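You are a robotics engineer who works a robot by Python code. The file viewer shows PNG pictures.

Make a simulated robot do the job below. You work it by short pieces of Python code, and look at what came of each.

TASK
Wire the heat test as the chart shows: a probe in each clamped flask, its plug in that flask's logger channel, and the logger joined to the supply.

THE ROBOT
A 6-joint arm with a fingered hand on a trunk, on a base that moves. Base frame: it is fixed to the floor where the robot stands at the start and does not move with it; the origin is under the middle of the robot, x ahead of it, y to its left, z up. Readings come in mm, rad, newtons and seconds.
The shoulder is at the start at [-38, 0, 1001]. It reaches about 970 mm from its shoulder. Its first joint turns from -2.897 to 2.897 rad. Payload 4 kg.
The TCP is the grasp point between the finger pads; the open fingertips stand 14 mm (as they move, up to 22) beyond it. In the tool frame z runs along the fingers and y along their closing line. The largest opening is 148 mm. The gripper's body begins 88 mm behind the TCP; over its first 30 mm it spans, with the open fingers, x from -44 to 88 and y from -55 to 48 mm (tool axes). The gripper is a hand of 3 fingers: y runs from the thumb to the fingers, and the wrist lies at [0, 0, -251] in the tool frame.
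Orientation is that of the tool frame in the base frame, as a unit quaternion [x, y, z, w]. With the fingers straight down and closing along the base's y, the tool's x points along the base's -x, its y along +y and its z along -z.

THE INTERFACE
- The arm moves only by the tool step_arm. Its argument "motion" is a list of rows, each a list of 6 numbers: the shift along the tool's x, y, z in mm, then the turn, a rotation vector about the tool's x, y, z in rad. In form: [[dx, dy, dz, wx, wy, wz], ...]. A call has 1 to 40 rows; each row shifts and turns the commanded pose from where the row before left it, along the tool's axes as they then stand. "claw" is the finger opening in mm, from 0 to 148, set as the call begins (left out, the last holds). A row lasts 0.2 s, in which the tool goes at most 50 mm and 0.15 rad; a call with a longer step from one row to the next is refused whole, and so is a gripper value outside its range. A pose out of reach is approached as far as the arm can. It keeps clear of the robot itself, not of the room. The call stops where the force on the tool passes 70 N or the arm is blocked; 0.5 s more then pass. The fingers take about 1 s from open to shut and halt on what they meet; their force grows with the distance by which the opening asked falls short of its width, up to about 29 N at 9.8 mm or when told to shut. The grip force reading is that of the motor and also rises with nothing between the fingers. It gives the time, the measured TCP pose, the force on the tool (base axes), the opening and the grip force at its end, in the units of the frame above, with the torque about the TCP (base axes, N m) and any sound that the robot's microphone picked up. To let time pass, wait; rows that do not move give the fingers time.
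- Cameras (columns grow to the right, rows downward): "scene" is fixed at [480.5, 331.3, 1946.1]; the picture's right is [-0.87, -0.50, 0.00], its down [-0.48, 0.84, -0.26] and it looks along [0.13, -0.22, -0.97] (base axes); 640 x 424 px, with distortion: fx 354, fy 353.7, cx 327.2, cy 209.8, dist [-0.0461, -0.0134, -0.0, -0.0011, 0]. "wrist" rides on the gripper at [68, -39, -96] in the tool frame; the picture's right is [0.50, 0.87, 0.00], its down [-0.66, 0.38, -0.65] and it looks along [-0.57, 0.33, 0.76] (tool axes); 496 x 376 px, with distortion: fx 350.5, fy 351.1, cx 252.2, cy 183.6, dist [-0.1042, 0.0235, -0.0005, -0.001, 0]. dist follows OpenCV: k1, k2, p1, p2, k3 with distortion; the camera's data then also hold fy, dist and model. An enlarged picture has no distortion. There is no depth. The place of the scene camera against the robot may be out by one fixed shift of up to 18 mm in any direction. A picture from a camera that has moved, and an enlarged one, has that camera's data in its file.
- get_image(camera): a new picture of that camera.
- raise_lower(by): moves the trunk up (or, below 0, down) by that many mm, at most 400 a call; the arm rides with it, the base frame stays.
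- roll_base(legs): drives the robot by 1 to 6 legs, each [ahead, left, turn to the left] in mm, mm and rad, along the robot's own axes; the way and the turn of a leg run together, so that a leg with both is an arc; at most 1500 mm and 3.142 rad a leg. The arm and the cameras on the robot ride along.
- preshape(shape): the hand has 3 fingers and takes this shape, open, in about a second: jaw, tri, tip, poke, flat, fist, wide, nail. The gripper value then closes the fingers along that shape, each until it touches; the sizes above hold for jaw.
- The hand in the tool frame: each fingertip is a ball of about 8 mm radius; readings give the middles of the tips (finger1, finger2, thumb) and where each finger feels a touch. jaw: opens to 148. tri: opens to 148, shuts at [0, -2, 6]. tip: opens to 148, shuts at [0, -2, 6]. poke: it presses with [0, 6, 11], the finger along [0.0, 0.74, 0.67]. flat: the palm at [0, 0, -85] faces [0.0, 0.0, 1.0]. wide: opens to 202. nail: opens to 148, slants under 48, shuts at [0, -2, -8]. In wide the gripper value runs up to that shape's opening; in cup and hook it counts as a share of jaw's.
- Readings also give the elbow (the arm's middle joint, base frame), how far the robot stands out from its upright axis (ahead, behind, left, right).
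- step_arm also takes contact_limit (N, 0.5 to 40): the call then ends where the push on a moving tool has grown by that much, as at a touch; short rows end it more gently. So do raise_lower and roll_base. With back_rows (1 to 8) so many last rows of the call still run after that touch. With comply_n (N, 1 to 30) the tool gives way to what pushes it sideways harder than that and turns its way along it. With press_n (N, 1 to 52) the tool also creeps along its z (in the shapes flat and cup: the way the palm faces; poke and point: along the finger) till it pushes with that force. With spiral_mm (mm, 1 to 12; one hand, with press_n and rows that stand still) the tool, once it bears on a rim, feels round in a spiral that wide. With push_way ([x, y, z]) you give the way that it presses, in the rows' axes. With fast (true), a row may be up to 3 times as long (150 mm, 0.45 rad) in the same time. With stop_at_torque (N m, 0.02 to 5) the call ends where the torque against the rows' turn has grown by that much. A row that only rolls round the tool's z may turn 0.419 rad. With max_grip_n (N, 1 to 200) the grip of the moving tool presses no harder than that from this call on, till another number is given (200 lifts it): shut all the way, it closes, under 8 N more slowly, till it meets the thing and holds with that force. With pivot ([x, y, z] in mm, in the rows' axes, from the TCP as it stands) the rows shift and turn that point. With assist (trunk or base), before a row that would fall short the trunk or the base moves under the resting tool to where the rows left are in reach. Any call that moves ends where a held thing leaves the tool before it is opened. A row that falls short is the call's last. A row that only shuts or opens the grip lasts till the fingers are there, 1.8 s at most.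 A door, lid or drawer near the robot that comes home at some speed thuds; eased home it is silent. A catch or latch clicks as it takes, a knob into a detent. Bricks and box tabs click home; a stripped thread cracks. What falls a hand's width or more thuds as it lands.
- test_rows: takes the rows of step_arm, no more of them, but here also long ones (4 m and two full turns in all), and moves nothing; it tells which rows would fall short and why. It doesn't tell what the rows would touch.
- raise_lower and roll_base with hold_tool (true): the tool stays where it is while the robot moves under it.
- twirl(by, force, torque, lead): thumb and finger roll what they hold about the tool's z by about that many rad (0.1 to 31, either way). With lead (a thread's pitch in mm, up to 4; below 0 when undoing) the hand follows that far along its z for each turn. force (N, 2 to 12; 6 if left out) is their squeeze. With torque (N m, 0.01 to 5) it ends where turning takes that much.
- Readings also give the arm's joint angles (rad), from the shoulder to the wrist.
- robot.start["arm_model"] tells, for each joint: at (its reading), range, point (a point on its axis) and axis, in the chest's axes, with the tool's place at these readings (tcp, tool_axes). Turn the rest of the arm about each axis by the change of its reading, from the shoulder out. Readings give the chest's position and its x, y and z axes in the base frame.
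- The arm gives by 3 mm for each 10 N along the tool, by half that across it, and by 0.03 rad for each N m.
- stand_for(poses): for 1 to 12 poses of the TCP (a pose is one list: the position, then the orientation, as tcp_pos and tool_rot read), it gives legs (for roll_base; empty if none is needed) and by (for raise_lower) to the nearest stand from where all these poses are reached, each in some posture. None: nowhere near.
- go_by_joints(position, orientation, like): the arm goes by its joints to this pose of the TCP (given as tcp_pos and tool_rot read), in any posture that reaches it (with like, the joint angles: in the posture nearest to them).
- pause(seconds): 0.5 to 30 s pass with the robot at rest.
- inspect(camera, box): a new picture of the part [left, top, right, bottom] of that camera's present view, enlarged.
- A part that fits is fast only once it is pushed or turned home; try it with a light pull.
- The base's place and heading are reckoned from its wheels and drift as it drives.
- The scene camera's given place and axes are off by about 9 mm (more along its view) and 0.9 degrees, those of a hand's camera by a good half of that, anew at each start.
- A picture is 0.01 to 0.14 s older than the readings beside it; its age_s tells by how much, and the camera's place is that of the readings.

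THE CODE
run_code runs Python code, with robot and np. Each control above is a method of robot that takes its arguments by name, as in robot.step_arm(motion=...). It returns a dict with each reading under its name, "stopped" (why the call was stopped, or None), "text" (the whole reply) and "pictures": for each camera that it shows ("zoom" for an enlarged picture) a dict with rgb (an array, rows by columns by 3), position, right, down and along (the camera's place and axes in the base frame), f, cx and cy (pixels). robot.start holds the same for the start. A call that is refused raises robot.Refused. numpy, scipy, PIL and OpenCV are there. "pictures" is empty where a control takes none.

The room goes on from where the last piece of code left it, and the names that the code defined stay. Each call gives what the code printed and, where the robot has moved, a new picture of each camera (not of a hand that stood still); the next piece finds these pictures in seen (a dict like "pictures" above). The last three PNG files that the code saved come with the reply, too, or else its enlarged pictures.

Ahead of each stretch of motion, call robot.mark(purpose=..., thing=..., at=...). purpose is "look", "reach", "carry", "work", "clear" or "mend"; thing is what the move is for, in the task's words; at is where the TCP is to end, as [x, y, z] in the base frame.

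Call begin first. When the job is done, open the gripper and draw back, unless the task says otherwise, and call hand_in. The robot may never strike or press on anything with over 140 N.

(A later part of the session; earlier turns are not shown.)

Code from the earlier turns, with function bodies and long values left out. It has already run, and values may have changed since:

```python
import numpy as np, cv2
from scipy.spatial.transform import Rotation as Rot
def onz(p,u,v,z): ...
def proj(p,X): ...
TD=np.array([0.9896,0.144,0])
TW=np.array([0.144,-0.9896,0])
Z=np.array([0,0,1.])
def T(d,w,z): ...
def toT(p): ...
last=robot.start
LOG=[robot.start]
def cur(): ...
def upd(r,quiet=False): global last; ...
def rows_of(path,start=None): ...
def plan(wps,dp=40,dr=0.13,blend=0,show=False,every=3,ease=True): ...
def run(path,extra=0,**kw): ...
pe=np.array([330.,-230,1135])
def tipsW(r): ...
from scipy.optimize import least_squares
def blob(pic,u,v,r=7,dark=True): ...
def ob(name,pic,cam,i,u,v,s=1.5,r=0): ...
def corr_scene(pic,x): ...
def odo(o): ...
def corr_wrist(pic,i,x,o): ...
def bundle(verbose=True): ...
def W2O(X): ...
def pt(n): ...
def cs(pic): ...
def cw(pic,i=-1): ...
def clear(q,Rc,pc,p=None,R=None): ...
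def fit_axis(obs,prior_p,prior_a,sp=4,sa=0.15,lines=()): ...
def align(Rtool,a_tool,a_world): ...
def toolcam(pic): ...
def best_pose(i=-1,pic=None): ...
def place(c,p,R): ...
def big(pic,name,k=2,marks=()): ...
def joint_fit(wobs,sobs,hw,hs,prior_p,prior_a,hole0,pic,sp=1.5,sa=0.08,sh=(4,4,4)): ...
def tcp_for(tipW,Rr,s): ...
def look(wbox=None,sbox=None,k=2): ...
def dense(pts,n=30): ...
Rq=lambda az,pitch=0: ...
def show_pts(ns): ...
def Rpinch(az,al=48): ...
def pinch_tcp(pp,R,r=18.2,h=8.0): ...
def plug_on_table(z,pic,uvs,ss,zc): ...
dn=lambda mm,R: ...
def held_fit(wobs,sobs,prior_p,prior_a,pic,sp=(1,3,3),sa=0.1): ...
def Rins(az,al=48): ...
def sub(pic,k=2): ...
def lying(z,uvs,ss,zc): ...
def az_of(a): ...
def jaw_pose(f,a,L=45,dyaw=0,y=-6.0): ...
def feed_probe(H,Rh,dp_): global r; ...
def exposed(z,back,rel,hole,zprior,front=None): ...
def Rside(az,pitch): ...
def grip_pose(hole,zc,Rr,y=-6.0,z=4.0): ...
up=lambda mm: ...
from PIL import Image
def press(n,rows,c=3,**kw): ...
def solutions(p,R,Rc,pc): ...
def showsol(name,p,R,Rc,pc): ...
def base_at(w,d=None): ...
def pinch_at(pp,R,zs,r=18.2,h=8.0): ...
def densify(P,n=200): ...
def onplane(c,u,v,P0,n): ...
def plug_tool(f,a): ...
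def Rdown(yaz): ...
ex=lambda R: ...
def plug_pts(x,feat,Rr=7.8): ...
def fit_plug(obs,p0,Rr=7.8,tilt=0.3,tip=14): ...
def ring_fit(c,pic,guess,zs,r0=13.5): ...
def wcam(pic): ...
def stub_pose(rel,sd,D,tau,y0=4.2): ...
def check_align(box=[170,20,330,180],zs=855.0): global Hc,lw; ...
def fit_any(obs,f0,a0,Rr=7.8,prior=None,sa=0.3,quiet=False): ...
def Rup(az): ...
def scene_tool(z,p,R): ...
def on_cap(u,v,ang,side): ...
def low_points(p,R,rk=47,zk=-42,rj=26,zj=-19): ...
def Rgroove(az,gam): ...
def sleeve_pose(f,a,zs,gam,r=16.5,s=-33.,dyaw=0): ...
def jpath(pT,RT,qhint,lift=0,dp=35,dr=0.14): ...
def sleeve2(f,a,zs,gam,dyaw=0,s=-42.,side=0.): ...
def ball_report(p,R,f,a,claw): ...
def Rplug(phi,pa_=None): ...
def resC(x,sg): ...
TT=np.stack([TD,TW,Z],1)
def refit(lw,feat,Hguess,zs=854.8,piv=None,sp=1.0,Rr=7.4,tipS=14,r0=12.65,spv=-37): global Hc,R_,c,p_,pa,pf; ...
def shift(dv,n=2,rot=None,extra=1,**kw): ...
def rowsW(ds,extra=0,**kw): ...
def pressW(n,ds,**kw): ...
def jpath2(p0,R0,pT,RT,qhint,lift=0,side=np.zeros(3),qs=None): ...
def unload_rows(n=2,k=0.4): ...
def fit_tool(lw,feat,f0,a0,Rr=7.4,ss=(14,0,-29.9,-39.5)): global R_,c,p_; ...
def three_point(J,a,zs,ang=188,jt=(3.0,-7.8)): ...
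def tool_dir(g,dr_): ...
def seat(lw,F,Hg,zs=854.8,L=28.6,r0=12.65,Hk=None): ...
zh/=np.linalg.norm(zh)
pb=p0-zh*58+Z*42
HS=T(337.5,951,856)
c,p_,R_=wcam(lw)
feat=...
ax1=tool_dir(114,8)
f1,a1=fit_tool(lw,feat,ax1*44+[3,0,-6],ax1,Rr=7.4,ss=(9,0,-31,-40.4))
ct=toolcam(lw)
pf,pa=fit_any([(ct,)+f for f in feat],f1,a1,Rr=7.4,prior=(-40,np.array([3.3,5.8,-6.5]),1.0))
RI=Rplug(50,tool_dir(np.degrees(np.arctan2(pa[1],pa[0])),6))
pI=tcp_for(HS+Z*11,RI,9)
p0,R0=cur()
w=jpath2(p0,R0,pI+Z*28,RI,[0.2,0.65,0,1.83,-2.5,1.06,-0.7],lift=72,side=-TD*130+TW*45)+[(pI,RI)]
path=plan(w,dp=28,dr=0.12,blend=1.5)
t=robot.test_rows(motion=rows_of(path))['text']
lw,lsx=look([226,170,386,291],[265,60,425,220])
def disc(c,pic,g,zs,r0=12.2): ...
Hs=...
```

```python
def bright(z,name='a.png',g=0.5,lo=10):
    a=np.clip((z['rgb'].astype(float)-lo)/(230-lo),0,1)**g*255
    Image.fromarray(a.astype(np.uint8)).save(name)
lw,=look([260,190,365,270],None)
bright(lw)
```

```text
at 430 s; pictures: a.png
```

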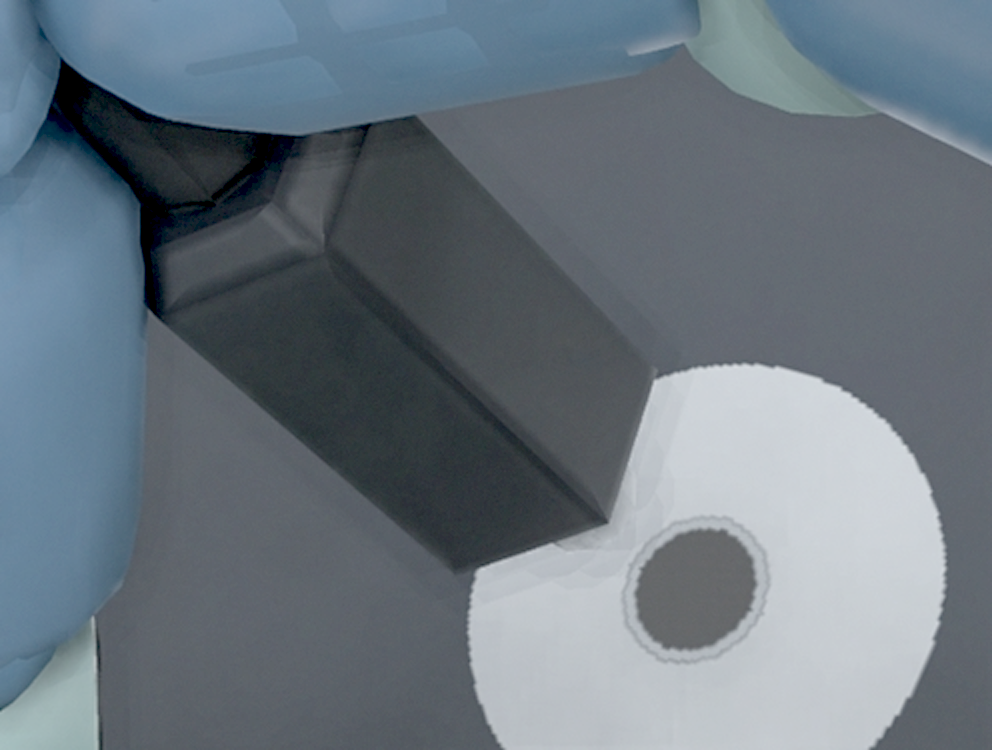

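```python
refit(lw,[(6.2,None,582,498,6.),(-1.3,0,657,372,3.),(-1.3,1,606,523,3.),(-1.3,2,459,575,3.),(-28.6,1,326,254,4.),(-28.6,2,164,320,4.)],None,piv=np.array([3.3,6.3,-6.2]),spv=-40,tipS=9)
HS=disc(c,lw,onz(c,696,589,854.8),854.8,12.6)
print('hole',toT(onz(c,696,589,854.8)).round(1),np.degrees(np.arctan2(pa[1],pa[0]))%360,np.degrees(np.arcsin(pa[2])))
RI=align(R_,pa,-Z);pI=tcp_for(HS+Z*3.0,RI,9)
print(toT(pI),az_of(RI[:,2]),np.degrees(np.arcsin(RI[2,2])),low_points(tcp_for(HS-Z*3,RI,9),RI))
```

```text
front [-15.6  44.1   2.9] +- [1.  1.  1.1] axis [-0.439, 0.884, 0.163] +- [0.5 0.4] rms 0.56
   pivot [ 2.   8.7 -3.6] tipW [338.4 951.  862.9] axisW [ 0.05  0.03 -1.  ]
front [-14.2  42.6   1.4] +- [0.5 0.4 0.5] axis [-0.445, 0.879, 0.173] +- [0.3 0.3] rms 0.71
   pivot [ 3.6  7.5 -5.5] tipW [337.1 950.4 864.9] axisW [ 0.06  0.03 -1.  ]
disc [336.8 950.8 854.8] r 12.72 21
hole [336.9 951.  854.8] 116.82978275015803 9.962734769059614
[345.97 951.43 910.81] 50.3331978221307 -9.962734769059615 [(150, 47, [332.0, 898.0, 861.0]), (150, 36, [336.0, 912.0, 869.0]), (150, 42, [316.0, 883.0, 869.0])]
at 430 s; pictures: none, as the robot has not moved
```

```python
p0,R0=cur();dlt=p0-p_;dR=R0@R_.T
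path=plan([(pI+dlt,dR@RI)],dp=3.0,dr=0.025)
r=run(path,extra=1)
lw,=look([260,190,365,270],None);bright(lw,g=0.7)
```

```text
rows 4 worst (5, 'knuckle', 'supply', 2) max dq [0.   0.   0.01 0.01 0.03 0.02]
#187 t 431.0 stop: None | T [345.4 951.9 909.9] | F [-0.5, -0.2, -0.1] M [0.0, -0.02, 0.01] | gap 0.0 gf 4.8
   tips [[11.7, 6.5, -8.4], [-10.1, 6.2, -8.7], [0.0, -1.0, -8.0]] q [0.182, 0.602, 0.0, 1.834, -2.463, 0.96, -0.763]
    ['touch: [[6.1, 7.6, -6.2], -, -]', "joints allow a turn about the tool's z of: [3.665, -2.269]", 'stops so far: 2']
at 431 s; pictures: scene, wrist, a.png
```

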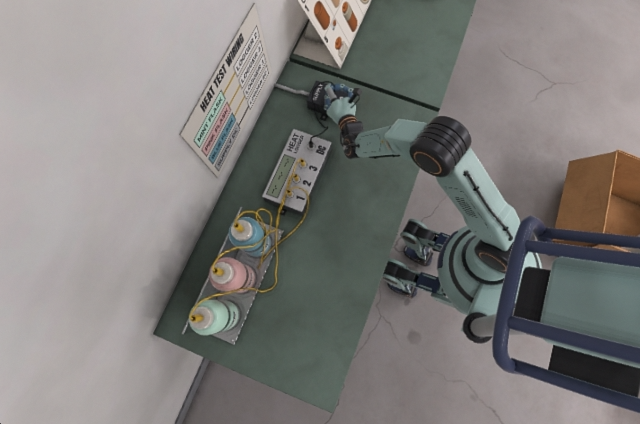

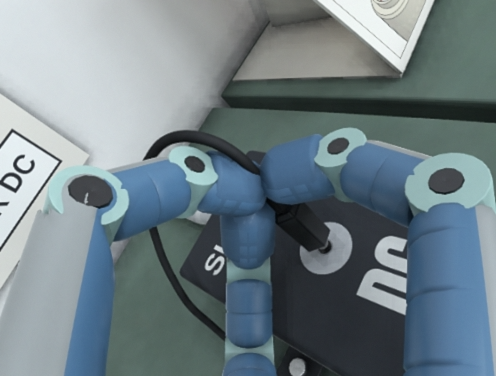

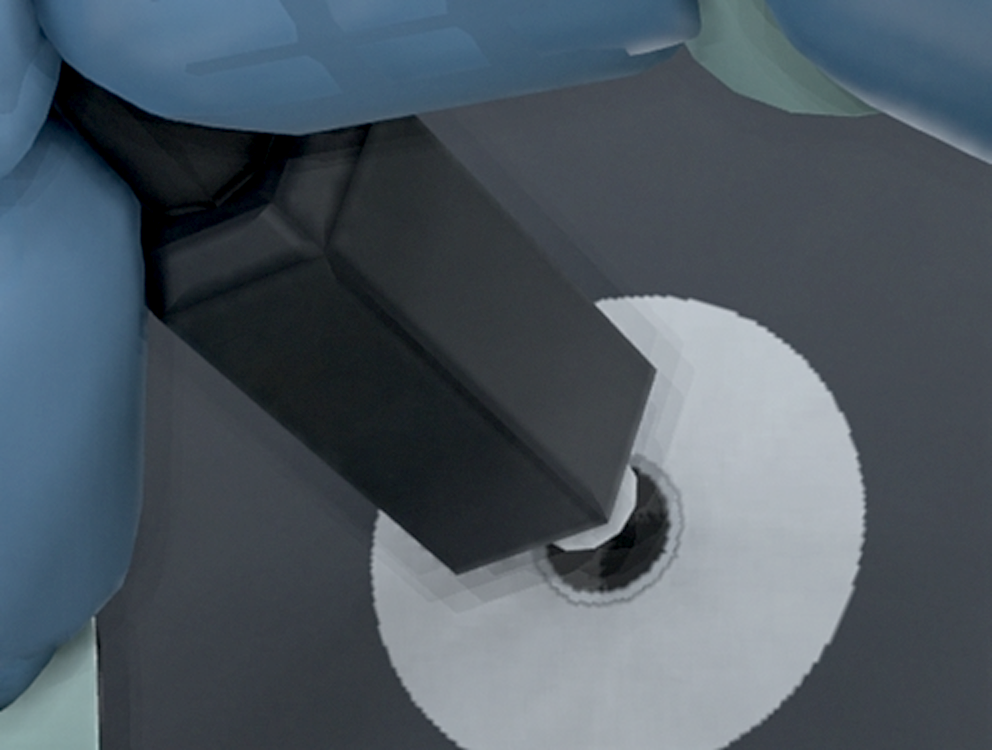

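```python
robot.mark(purpose='work',thing='other plug of the supply lead into the supply DC socket',at=[float(x) for x in T(345,951,898)])
r=rowsW([(0,0,-1.8),(0,0,-1.8),(0,0,-1.6)],contact_limit=3)
lw,=look([260,190,365,270],None);bright(lw,g=0.7)
```

```text
#188 t 432.1 stop: None | T [345.8 951.1 905.9] | F [0.5, -0.2, 2.1] M [0.03, 0.02, 0.02] | gap 0.0 gf 7.3
   tips [[11.7, 6.5, -8.4], [-10.2, 4.7, -9.6], [0.0, -1.0, -8.0]] q [0.182, 0.611, 0.0, 1.833, -2.466, 0.967, -0.756]
    ['touch: [[5.9, 7.4, -6.7], -, -]', "joints allow a turn about the tool's z of: [3.665, -2.269]", 'stops so far: 2']
at 432 s; pictures: scene, wrist, a.png
```

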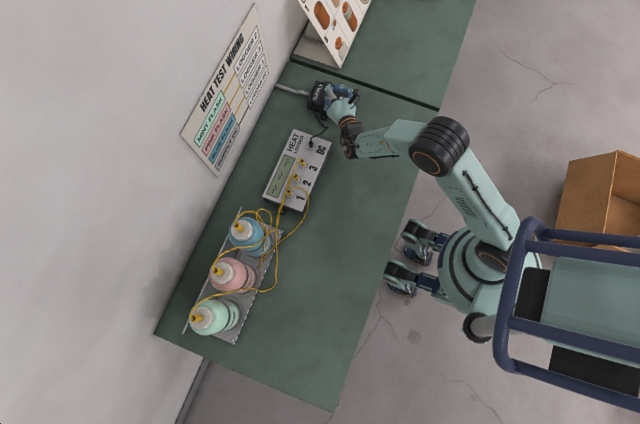

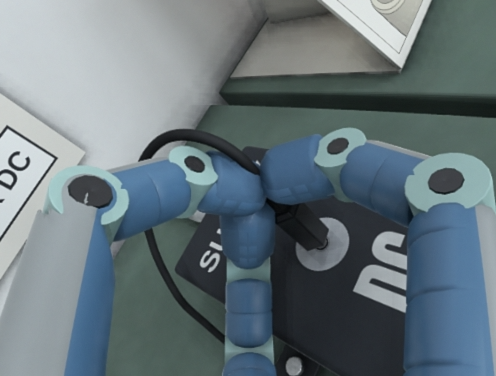

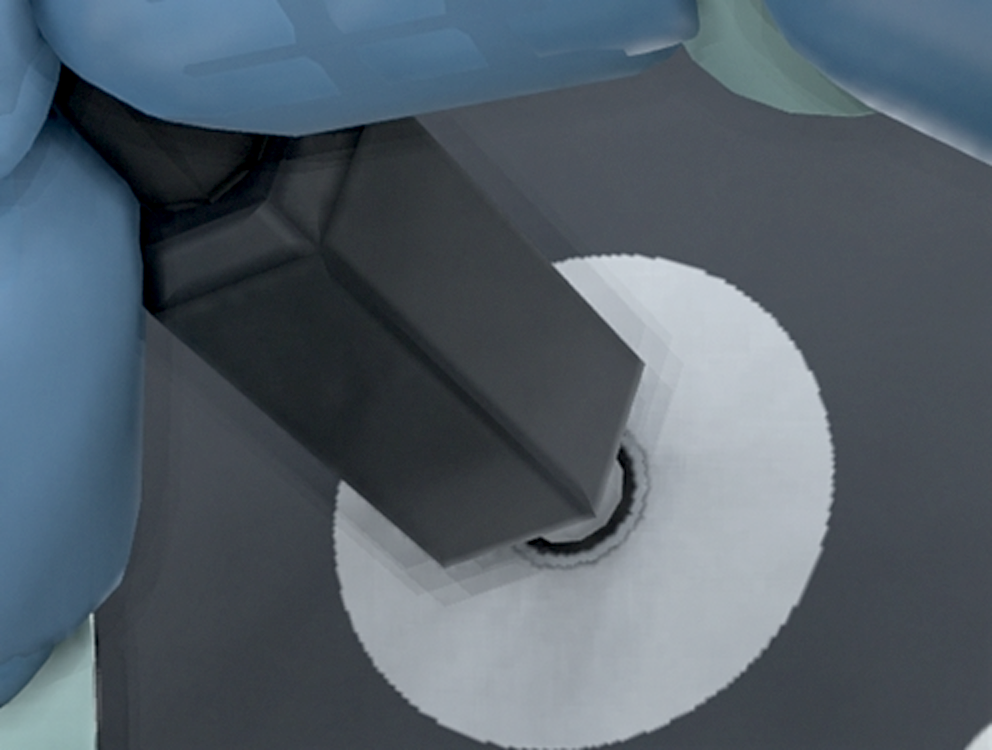

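```python
refit(lw,[(-1.3,0,646,363,3.),(-1.3,1,595,514,3.),(-1.3,2,444,567,3.),(-28.6,1,320,248,4.),(-28.6,2,157,317,4.)],None,piv=np.array([3.3,6.5,-6.4]),spv=-40,tipS=9,sp=0.7)
Hc=disc(c,lw,onz(c,577,492,854.8),854.8,12.6)
pvt=pf-40*pa;pv=p_+R_@pvt;sh=(Hc-pv)@TT
print('pivot',toT(pv).round(1),'shift',sh.round(1),'plug az in tool',np.degrees(np.arctan2(pa[1],pa[0]))%360,'droop',np.degrees(np.arcsin(pa[2])))
Rn=Rplug(50,tool_dir(101,11));pn=np.array([Hc[0],Hc[1],pv[2]-0.8])-Rn@pvt
print(low_points(pn-Z*9,Rn))
if np.hypot(sh[0],sh[1])<3:
    p0,R0=cur();dlt=p0-p_;dR=R0@R_.T
    path=plan([(pn+dlt,dR@Rn)],dp=3,dr=0.06,ease=True)
    r=run(path,extra=1,contact_limit=7)
    lw,=look([260,170,380,261],None);bright(lw,g=0.7)
```

```text
front [-14.4  42.1   1.9] +- [1.  1.  1.1] axis [-0.453, 0.871, 0.188] +- [0.5 0.4] rms 0.47
   pivot [ 3.8  7.2 -5.6] tipW [337.8 951.2 852.9] axisW [ 0.02  0.01 -1.  ]
front [-14.1  41.8   1.6] +- [0.3 0.3 0.4] axis [-0.453, 0.871, 0.19] +- [0.3 0.3] rms 0.56
   pivot [ 4.  7. -6.] tipW [337.6 951.1 853.3] axisW [ 0.02  0.01 -1.  ]
disc [337.3 950.8 854.8] r 12.7 24
pivot [336.7 950.5 902.3] shift [  0.5   0.3 -47.5] plug az in tool 117.49199223293117 droop 10.967836153258222
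[(150, 47, [344.0, 895.0, 863.0]), (150, 26, [347.0, 924.0, 873.0]), (150, 36, [345.0, 910.0, 868.0]), (150, 42, [327.0, 880.0, 870.0])]
rows 7 worst (1, 'knuckle', 'supply', 0) max dq [0.   0.   0.   0.   0.01 0.05]
#189 t 433.9 stop: None | T [345.  953.4 907.5] | F [-0.1, -0.3, 0.2] M [-0.01, 0.02, -0.03] | gap 0.0 gf 4.8
   tips [[12.0, 7.5, -6.3], [-9.5, 6.1, -9.6], [-0.4, -0.8, -6.8]] q [0.188, 0.597, 0.0, 1.836, -2.47, 0.932, -0.478]
    ['touch: [[5.9, 7.7, -6.1], -, -]', "joints allow a turn about the tool's z of: [3.491, -2.443]", 'stops so far: 2']
at 434 s; pictures: scene, wrist, a.png
```

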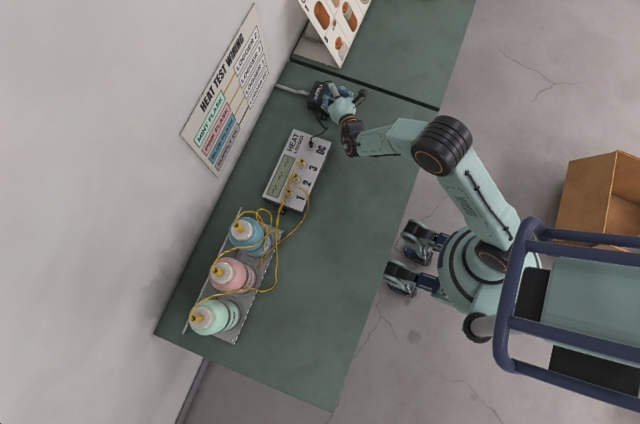

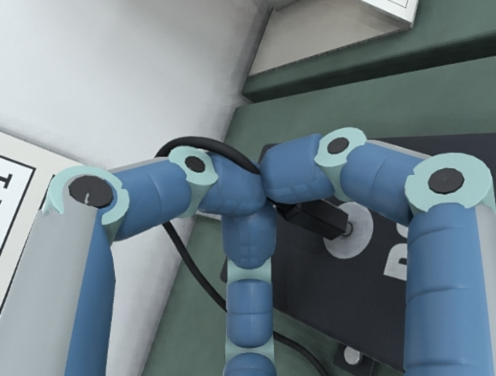

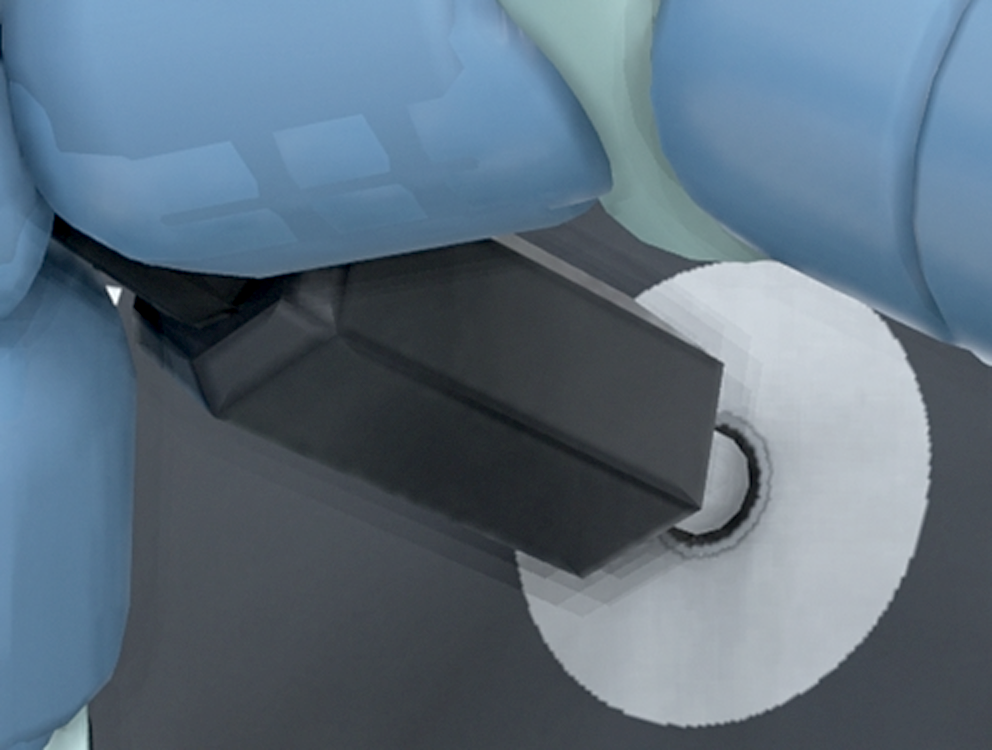

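```python
refit(lw,[(-1.3,0,723,366,3.),(-1.3,1,700,509,3.),(-1.3,2,584,578,3.),(-28.6,1,339,334,4.),(-28.6,2,218,417,3.)],None,piv=np.array([3.0,6.5,-6.2]),spv=-40,tipS=9,sp=1.0)
Hc=disc(c,lw,onz(c,706,484,854.8),854.8,12.6)
pv=p_+R_@(pf-40*pa);sh=(Hc-pv)@TT;print('shift',sh.round(1),np.degrees(np.arctan2(pa[1],pa[0]))%360,np.degrees(np.arcsin(pa[2])))
for nm,b in zip(('f1','f2','th'),np.array(last['fingertips'])):
    d=b-pf;s_=d@pa;print(nm,'s',s_.round(1),'dist',np.linalg.norm(d-s_*pa).round(1),(d-s_*pa).round(1))
print('K1 before its press')
fb,ab=np.array([-40.7,-16.4,-1.5]),np.array([-0.934,-0.318,0.163])
for nm,b in zip(('f1','f2','th'),np.array(LOG[178]['fingertips'])):
    d=b-fb;s_=d@ab;print(nm,'s',s_.round(1),'dist',np.linalg.norm(d-s_*ab).round(1),(d-s_*ab).round(1))
```

```text
front [-5.  46.9  3.3] +- [0.9 1.1 1.1] axis [-0.196, 0.962, 0.188] +- [0.8 0.4] rms 0.3
   pivot [ 2.9  8.4 -4.3] tipW [338.3 952.2 851.5] axisW [ 0.01 -0.01 -1.  ]
front [-4.2 46.   2.3] +- [0.4 0.5 0.5] axis [-0.203, 0.96, 0.196] +- [0.5 0.3] rms 0.54
   pivot [ 3.9  7.6 -5.5] tipW [337.5 952.  852.8] axisW [ 0.01 -0.01 -1.  ]
disc [336.5 951.9 854.8] r 12.48 32
shift [ -0.3  -0.4 -46.9] 101.92250025104964 11.287822570996273
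f1 s -41.9 dist 7.9 [ 7.7  1.7 -0.4]
f2 s -39.5 dist 14.0 [-13.3  -2.   -4.2]
th s -47.4 dist 5.9 [-5.8 -1.3  0.2]
K1 before its press
f1 s -46.0 dist 2.8 [-0.8  2.7  0.6]
f2 s -38.3 dist 9.2 [-3.1  8.6 -0.9]
th s -41.1 dist 8.9 [ 2.9 -8.5 -0.1]
at 434 s; pictures: none, as the robot has not moved
```

```python
r=pressW(13,[(0,0,0)]*9,max_grip_n=15)
lw,=look([250,160,390,266],None);bright(lw,g=0.7)
```

```text
#190 t 436.1 stop: None | T [344.6 953.  898. ] | F [-0.4, -0.6, 8.8] M [0.03, 0.04, -0.03] | gap 0.0 gf 15.0
   tips [[11.3, 5.5, -7.6], [-9.1, 4.8, -9.0], [-0.1, -2.3, -7.8]] q [0.188, 0.62, 0.0, 1.831, -2.48, 0.949, -0.461]
    ['mean force: [-0.01, -0.14, 7.76]', 'touch: [[5.0, 4.7, -5.9], -, -]', "joints allow a turn about the tool's z of: [3.491, -2.443]", 'heard: snap', 'stops so far: 2']
at 436 s; pictures: scene, wrist, a.png
```

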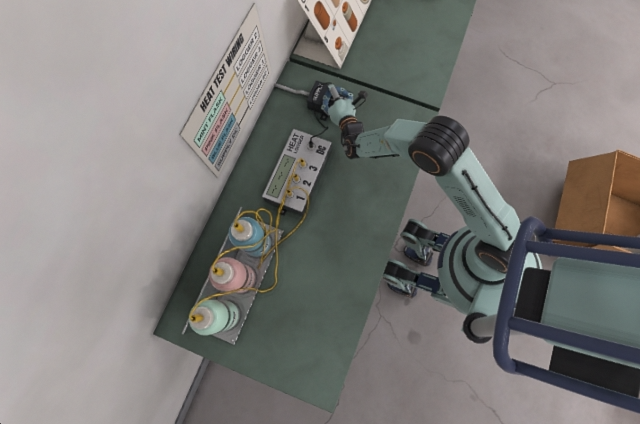

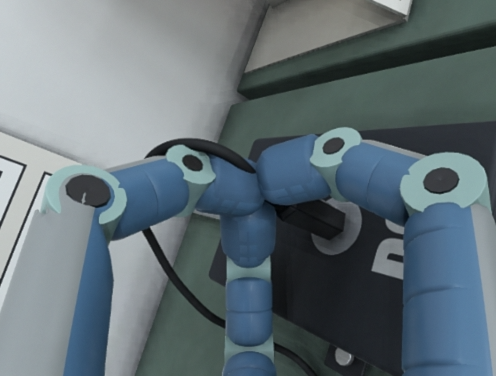

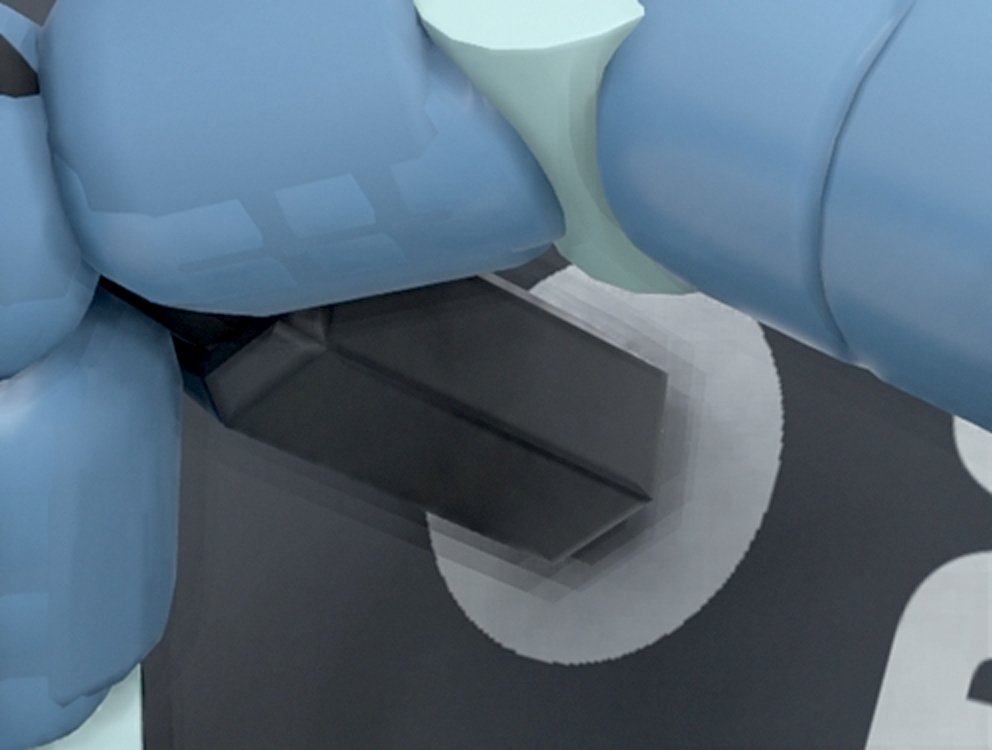

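```python
r=press(16,4,c=None)
lw,lsx=look([250,160,390,266],[280,65,380,165]);bright(lw,g=0.7)
```

```text
#191 t 437.3 stop: None | T [345.3 953.1 896.3] | F [-1.3, 0.3, 15.1] M [0.0, 0.11, 0.0] | gap 0.0 gf 15.6
   tips [[10.6, 5.0, -8.1], [-8.9, 3.6, -8.8], [0.1, -2.8, -8.0]] q [0.188, 0.628, 0.0, 1.827, -2.484, 0.958, -0.457]
    ['mean force: [-0.53, -0.36, 11.93]', 'touch: [[6.0, 4.9, -6.7], -, [-2.3, 1.1, -6.3]]', "joints allow a turn about the tool's z of: [3.316, -2.443]", 'stops so far: 2']
at 437 s; pictures: scene, wrist, b.png, a.png
```

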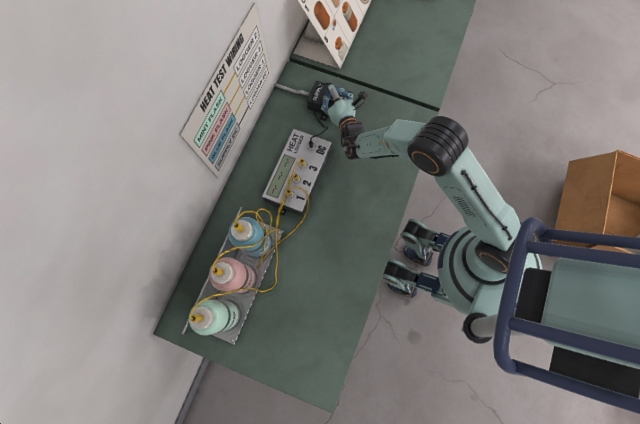

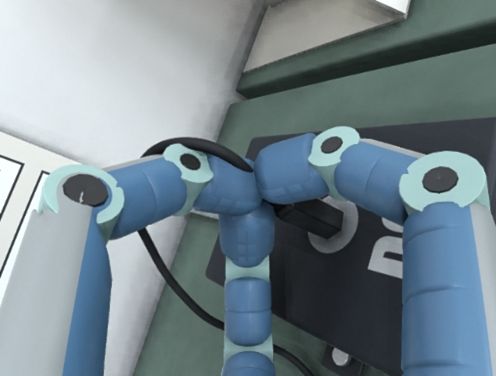

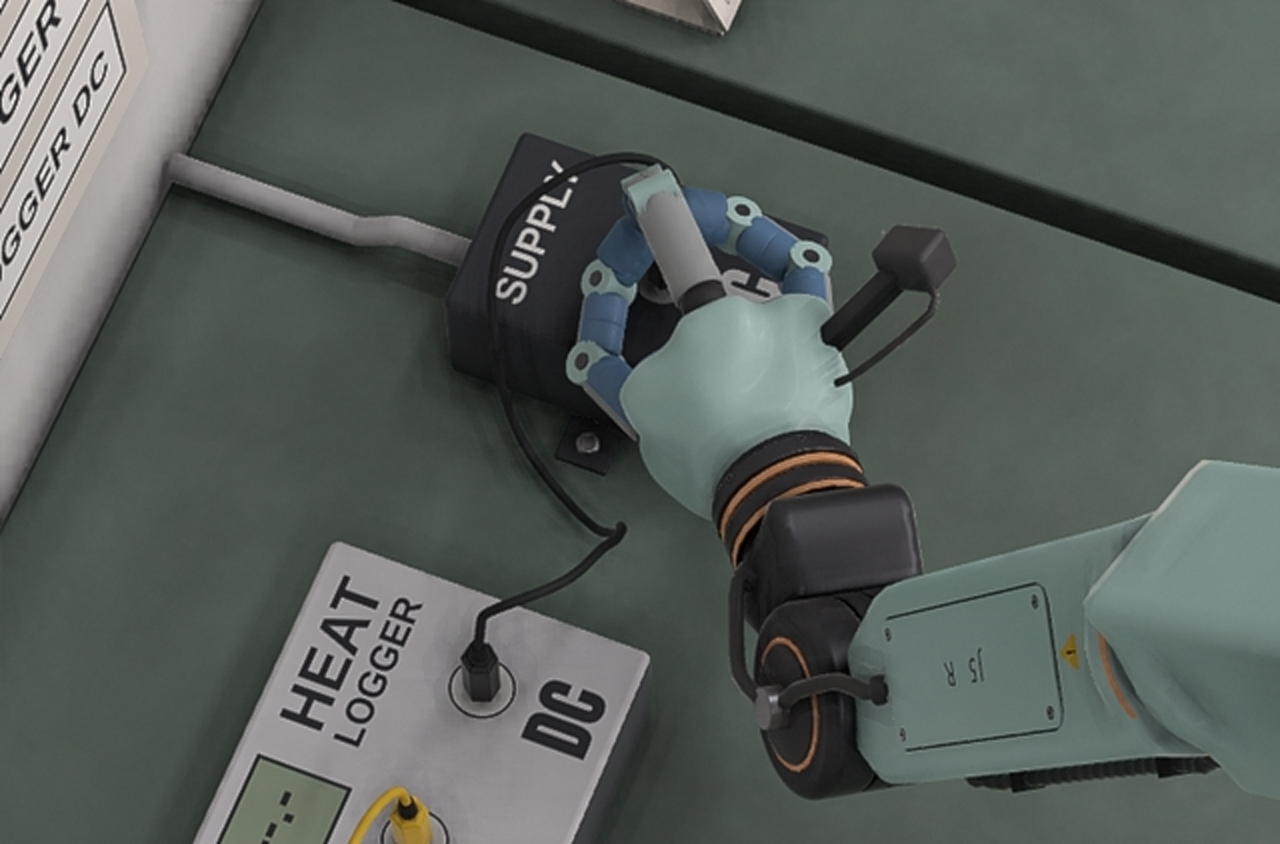

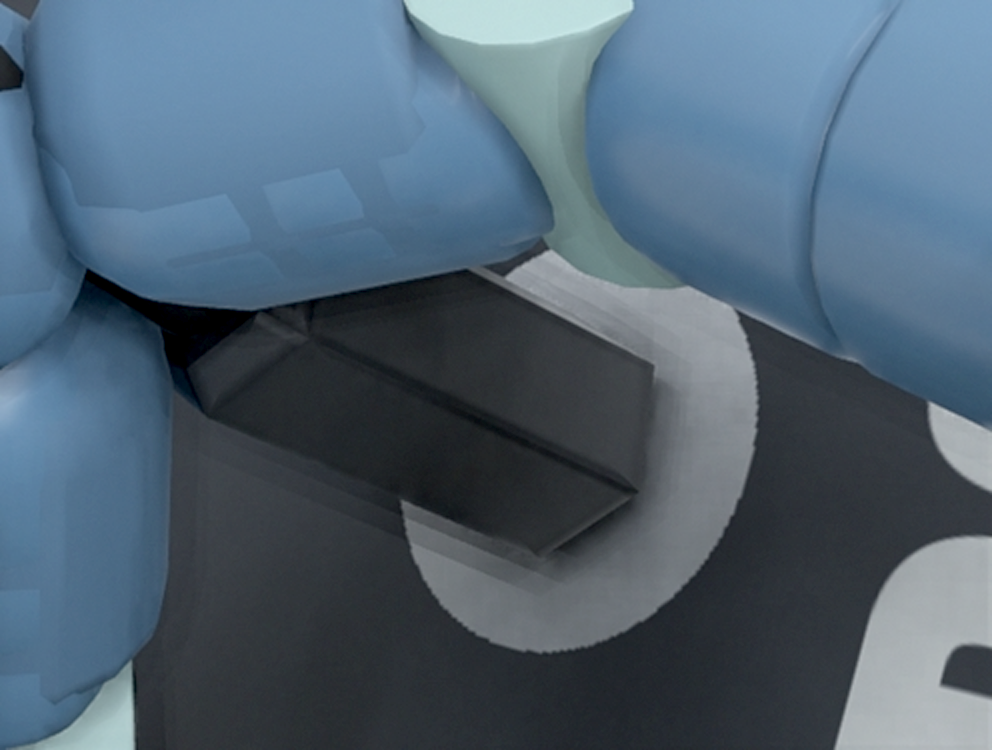

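```python
c,p_,R_=wcam(lw)
Hs=disc(c,lw,onz(c,572,452,854.8),854.8,12.6)
seat(lw,[('f',0,655,367),('f',1,637,492),('f',2,540,556),('s',1,309,338),('s',2,209,416)],None,Hk=Hs)
p0,R0=cur();zh=R0[:,2]*[1,1,0];zh/=np.linalg.norm(zh)
pb=p0-zh*60+Z*40
Re=Rot.from_rotvec(np.cross(zh,-Z)*np.radians(22)).as_matrix()@R0
pe=T(190,835,1030)
path=plan([(p0+Z*4-zh*6,R0),(pb,R0),(pe,Re)],dp=34,dr=0.12,blend=1.0,show=True,every=1)
print(np.degrees(np.arcsin(Re[2,2])),robot.test_rows(motion=rows_of(path))['text'])
```

```text
Traceback (most recent call last):
  File "code290", line 2, in <module>
    Hs=disc(c,lw,onz(c,572,452,854.8),854.8,12.6)
  File "code281", line 9, in disc
    pts=np.array(pts);s=least_squares(lambda x:np.hypot(pts[:,0]-x[0],pts[:,1]-x[1])-x[2],[cen[0],cen[1],r0],loss='soft_l1',f_scale=0.1)
                        ~~~~~~~~~~~~~^^^^^^^^^^^^^^^^^^^^^^^^^^^^^^^^^^^^^^^^^^^^^^^^^^^^^^^^^^^^^^^^^^^^^^^^^^^^^^^^^^^^^^^^^^^^^^^^^^^
  File "code281", line 9, in <lambda>
    pts=np.array(pts);s=least_squares(lambda x:np.hypot(pts[:,0]-x[0],pts[:,1]-x[1])-x[2],[cen[0],cen[1],r0],loss='soft_l1',f_scale=0.1)
                                                        ~~~^^^^^
IndexError: too many indices for array: array is 1-dimensional, but 2 were indexed
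at 437 s; pictures: none, as the robot has not moved
```

```python
E=np.array([onz(c,u,v,854.8) for u,v in((758,410),(722,545),(640,624),(545,653),(452,617),(403,505),(738,310),(525,262))])
s=least_squares(lambda x:np.hypot(E[:,0]-x[0],E[:,1]-x[1])-x[2],[*E.mean(0)[:2],12]);Hs=np.array([*s.x[:2],854.8]);print(toT(Hs),s.x[2],s.fun.round(2))
seat(lw,[('f',0,655,367),('f',1,637,492),('f',2,540,556),('s',1,309,338),('s',2,209,416)],None,Hk=Hs)
p0,R0=cur();zh=R0[:,2]*[1,1,0];zh/=np.linalg.norm(zh)
pb=p0-zh*60+Z*40
Re=Rot.from_rotvec(np.cross(zh,-Z)*np.radians(22)).as_matrix()@R0
pe=T(205,850,1020)
path=plan([(p0+Z*4-zh*6,R0),(pb,R0),(pe,Re)],dp=34,dr=0.12,blend=1.0,show=True,every=1)
print(np.degrees(np.arcsin(Re[2,2])),robot.test_rows(motion=rows_of(path))['text'])
```

```text
[336.8  951.12 854.8 ] 12.655854869728682 [-0.13  0.19 -0.05 -0.05  0.03 -0.02 -0.    0.03]
gap under body -0.2 [ 3.98 -0.21  7.29  0.08  0.1 ] 1.7
0 [337. 944. 904.] [ 0.18  0.59  1.87 -2.47  0.97 -0.46] (10, 'knuckle', 'supply')  
1 [322. 925. 921.] [ 0.15  0.52  1.95 -2.44  0.98 -0.47] (28, 'knuckle', 'supply')  
2 [304. 909. 937.] [ 0.13  0.44  2.03 -2.41  0.96 -0.49] (51, 'knuckle', 'supply')  
3 [285. 895. 954.] [ 0.11  0.34  2.09 -2.35  0.89 -0.54] (74, 'knuckle', 'logger')  
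4 [264. 883. 971.] [ 0.11  0.23  2.14 -2.27  0.78 -0.63] (92, 'knuckle', 'logger')  
5 [243. 872. 988.] [ 0.11  0.12  2.18 -2.14  0.67 -0.77] (117, 'knuckle', 'logger')  
6 [ 223.  860. 1005.] [ 0.11  0.02  2.2  -1.95  0.57 -0.96] (139, 'knuckle', 'logger')  
7 [ 210.  853. 1016.] [ 0.11 -0.04  2.2  -1.8   0.52 -1.12] (154, 'knuckle', 'logger')  
8 [ 205.  850. 1020.] [ 0.11 -0.06  2.2  -1.73  0.51 -1.19] (160, 'knuckle', 'logger')  
rows 9 worst (10, 'knuckle', 'supply', 0) max dq [0.03 0.11 0.08 0.19 0.11 0.2 ]
-32.542233896380466 every row is in reach
fingertips at the last pose, as now bent (base frame): [[622.0, -217.0, 1016.0], [634.0, -200.0, 1014.0], [633.0, -210.0, 1021.0]]
at 437 s; pictures: scene, wrist
```

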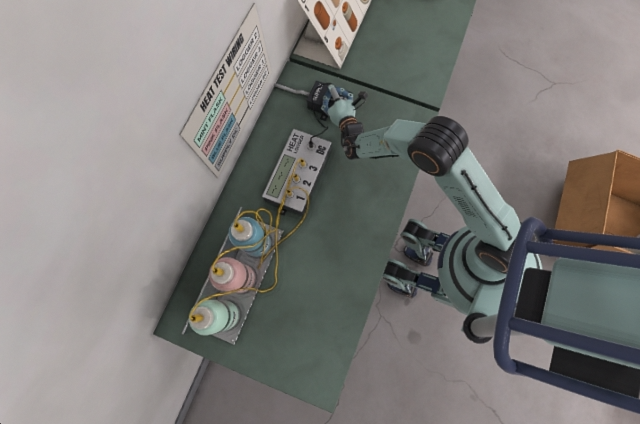

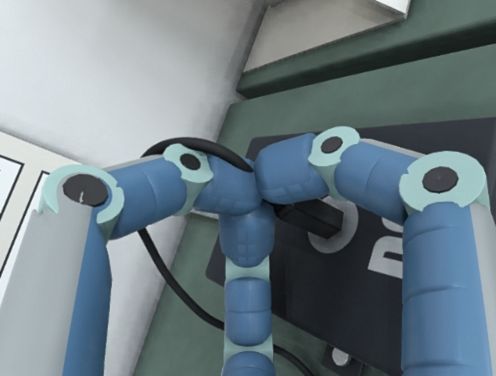

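```python
pb=p0-zh*48+Z*48
pe=T(190,885,1000)
path=plan([(p0+Z*4-zh*6,R0),(pb,R0),(pe,R0)],dp=32,dr=0.12,blend=1.0,show=True,every=2)
t=robot.test_rows(motion=rows_of(path))['text'];print(t);assert 'every row is in reach' in t
robot.mark(purpose='clear',thing='other plug of the supply lead',at=[float(x) for x in pe])
r=upd(robot.step_arm(motion=unload_rows(2)+rows_of(path)+[[0]*6],claw=42))
z1=robot.inspect(camera='scene',box=[255,70,375,220])['pictures']['zoom'];big(z1,'a.png',2)
z2=robot.inspect(camera='scene',box=[170,170,330,345])['pictures']['zoom'];big(z2,'b.png',2)
z3=robot.inspect(camera='scene',box=[172,0,285,180])['pictures']['zoom'];big(z3,'c.png',2)
```

```text
0 [338. 945. 906.] [ 0.18  0.59  1.86 -2.47  0.96 -0.47] (11, 'knuckle', 'supply')  
2 [309. 918. 943.] [ 0.14  0.45  2.01 -2.43  0.98 -0.48] (51, 'knuckle', 'supply')  
4 [262. 903. 968.] [ 0.14  0.32  2.17 -2.45  1.   -0.46] (85, 'knuckle', 'supply')  
6 [211. 890. 990.] [ 0.15  0.18  2.34 -2.46  1.02 -0.44] (127, 'knuckle', 'logger')  
8 [ 190.  885. 1000.] [ 0.15  0.12  2.4  -2.47  1.02 -0.43] (146, 'knuckle', 'logger')  
rows 9 worst (11, 'knuckle', 'supply', 0) max dq [0.02 0.07 0.09 0.02 0.01 0.02]
every row is in reach
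fingertips at the last pose, as now bent (base frame): [[612.0, -253.0, 993.0], [624.0, -237.0, 990.0], [621.0, -245.0, 998.0]]
#192 t 439.9 stop: None | T [190.5 886.6 998. ] | F [-0.6, 0.1, -0.5] M [0.02, 0.01, -0.01] | gap 41.7 gf 0.0
   tips [[25.3, 13.5, -7.9], [-25.1, 14.6, -8.2], [0.2, -28.7, -8.4]] q [0.159, 0.119, 0.0, 2.403, -2.477, 1.014, -0.426]
    ["joints allow a turn about the tool's z of: [3.316, -2.443]", 'stops so far: 2']
at 440 s; pictures: scene, wrist, a.png, b.png, c.png
```

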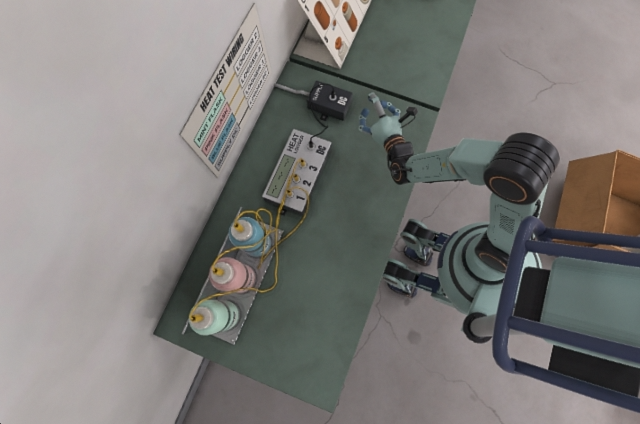

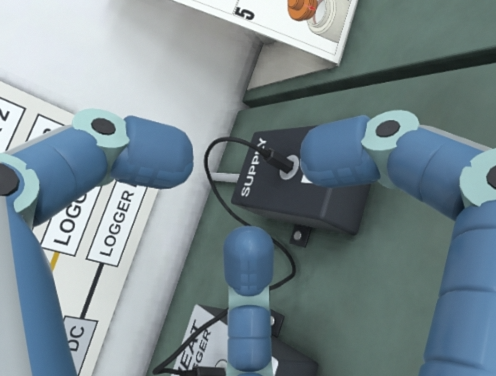

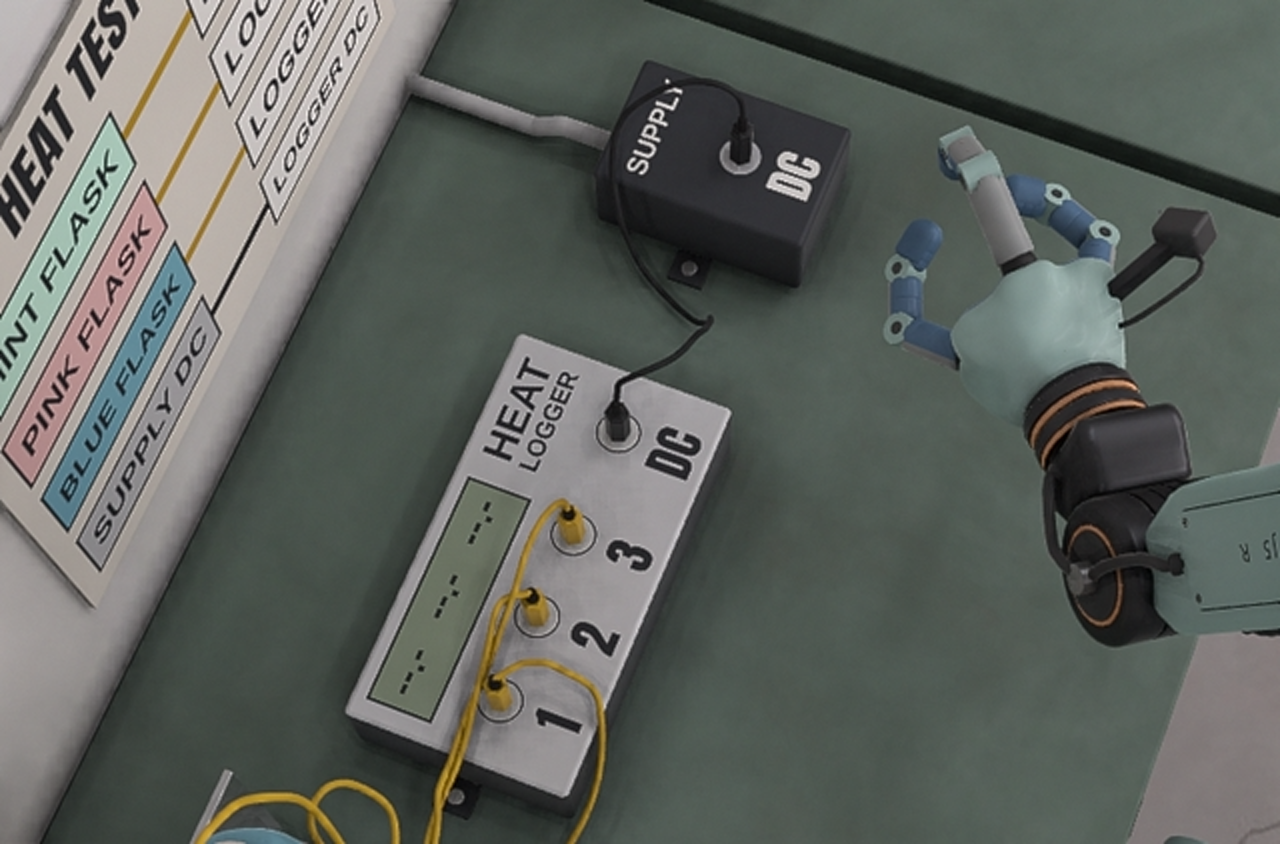

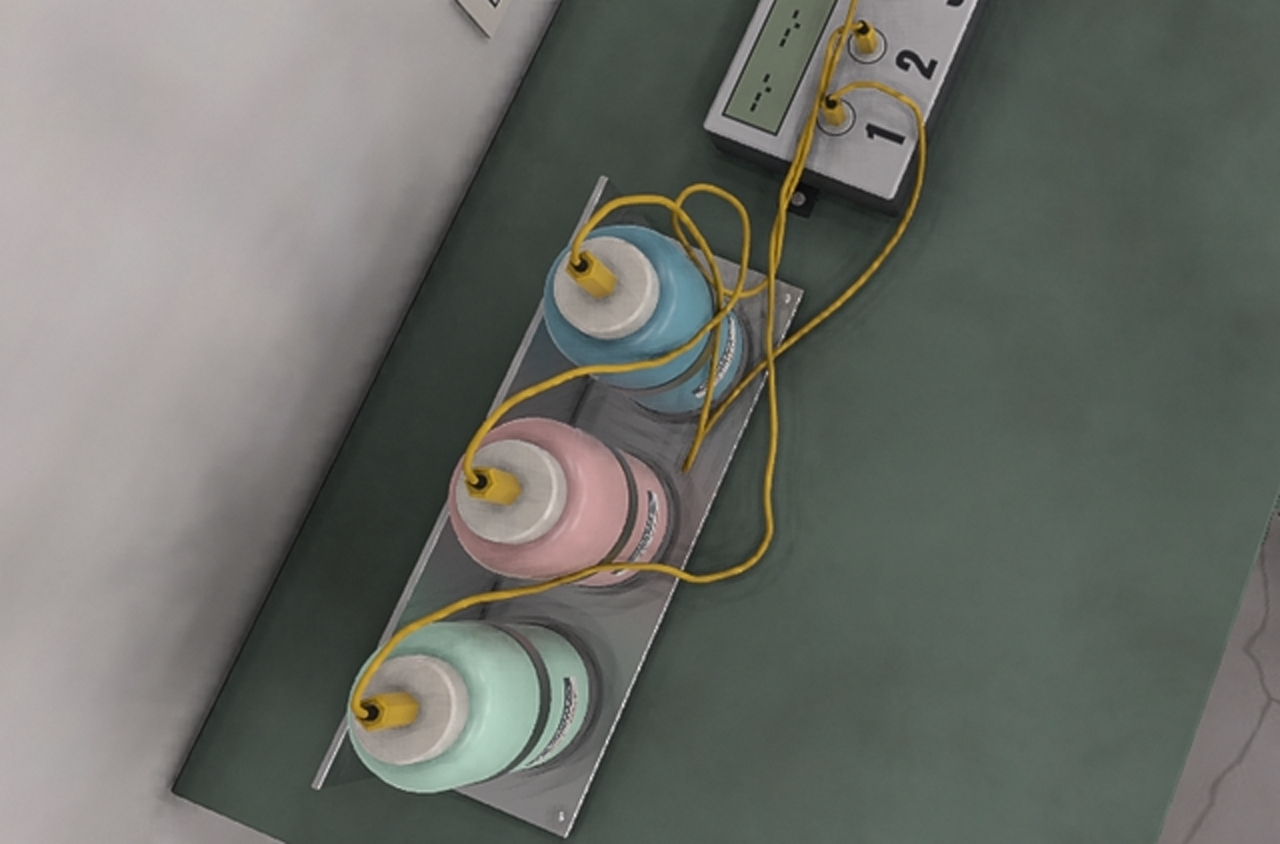

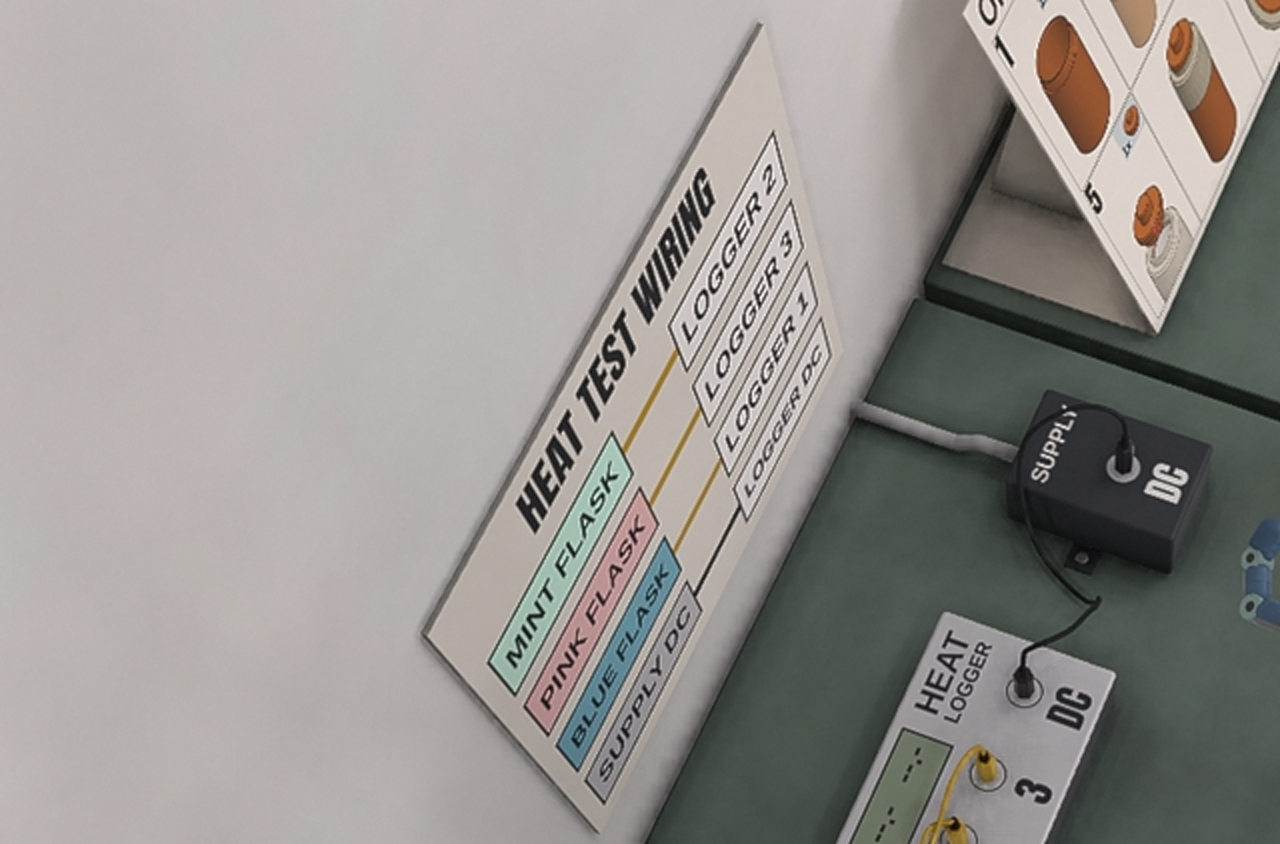

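```python
z1=robot.inspect(camera='scene',box=[180,212,270,335])['pictures']['zoom'];big(z1,'a.png',2);z1=sub(z1,2)
z2=robot.inspect(camera='scene',box=[268,130,338,205])['pictures']['zoom'];big(z2,'b.png',2);z2=sub(z2,2)
z3=robot.inspect(camera='wrist',box=[225,125,335,208])['pictures']['zoom'];big(z3,'c.png',2)
c2=cs(z2)
for n,H in (('1',T(344.8,572.7,854.8)),('2',T(344.1,627.7,854.8)),('3',T(342.8,681.7,854.8)),('DC',T(341.7,751.7,854.8))):
    print(n,'socket',proj(c2,H).round(0),'top if home',proj(c2,H+Z*39.6).round(0))
print([(i,l) for i,r_ in enumerate(LOG) for l in r_['text'].split('\n') if 'heard' in l])
```

```text
1 socket [[495. 725.]] top if home [[480. 682.]]
2 socket [[568. 555.]] top if home [[556. 507.]]
3 socket [[640. 393.]] top if home [[631. 340.]]
DC socket [[730. 187.]] top if home [[723. 128.]]
[(63, 'heard: snap'), (73, 'heard: snap'), (88, 'heard: snap'), (134, 'heard: snap'), (148, 'heard: snap'), (169, 'heard: snap'), (179, 'heard: snap'), (190, 'heard: snap')]
at 440 s; pictures: a.png, b.png, c.png
```

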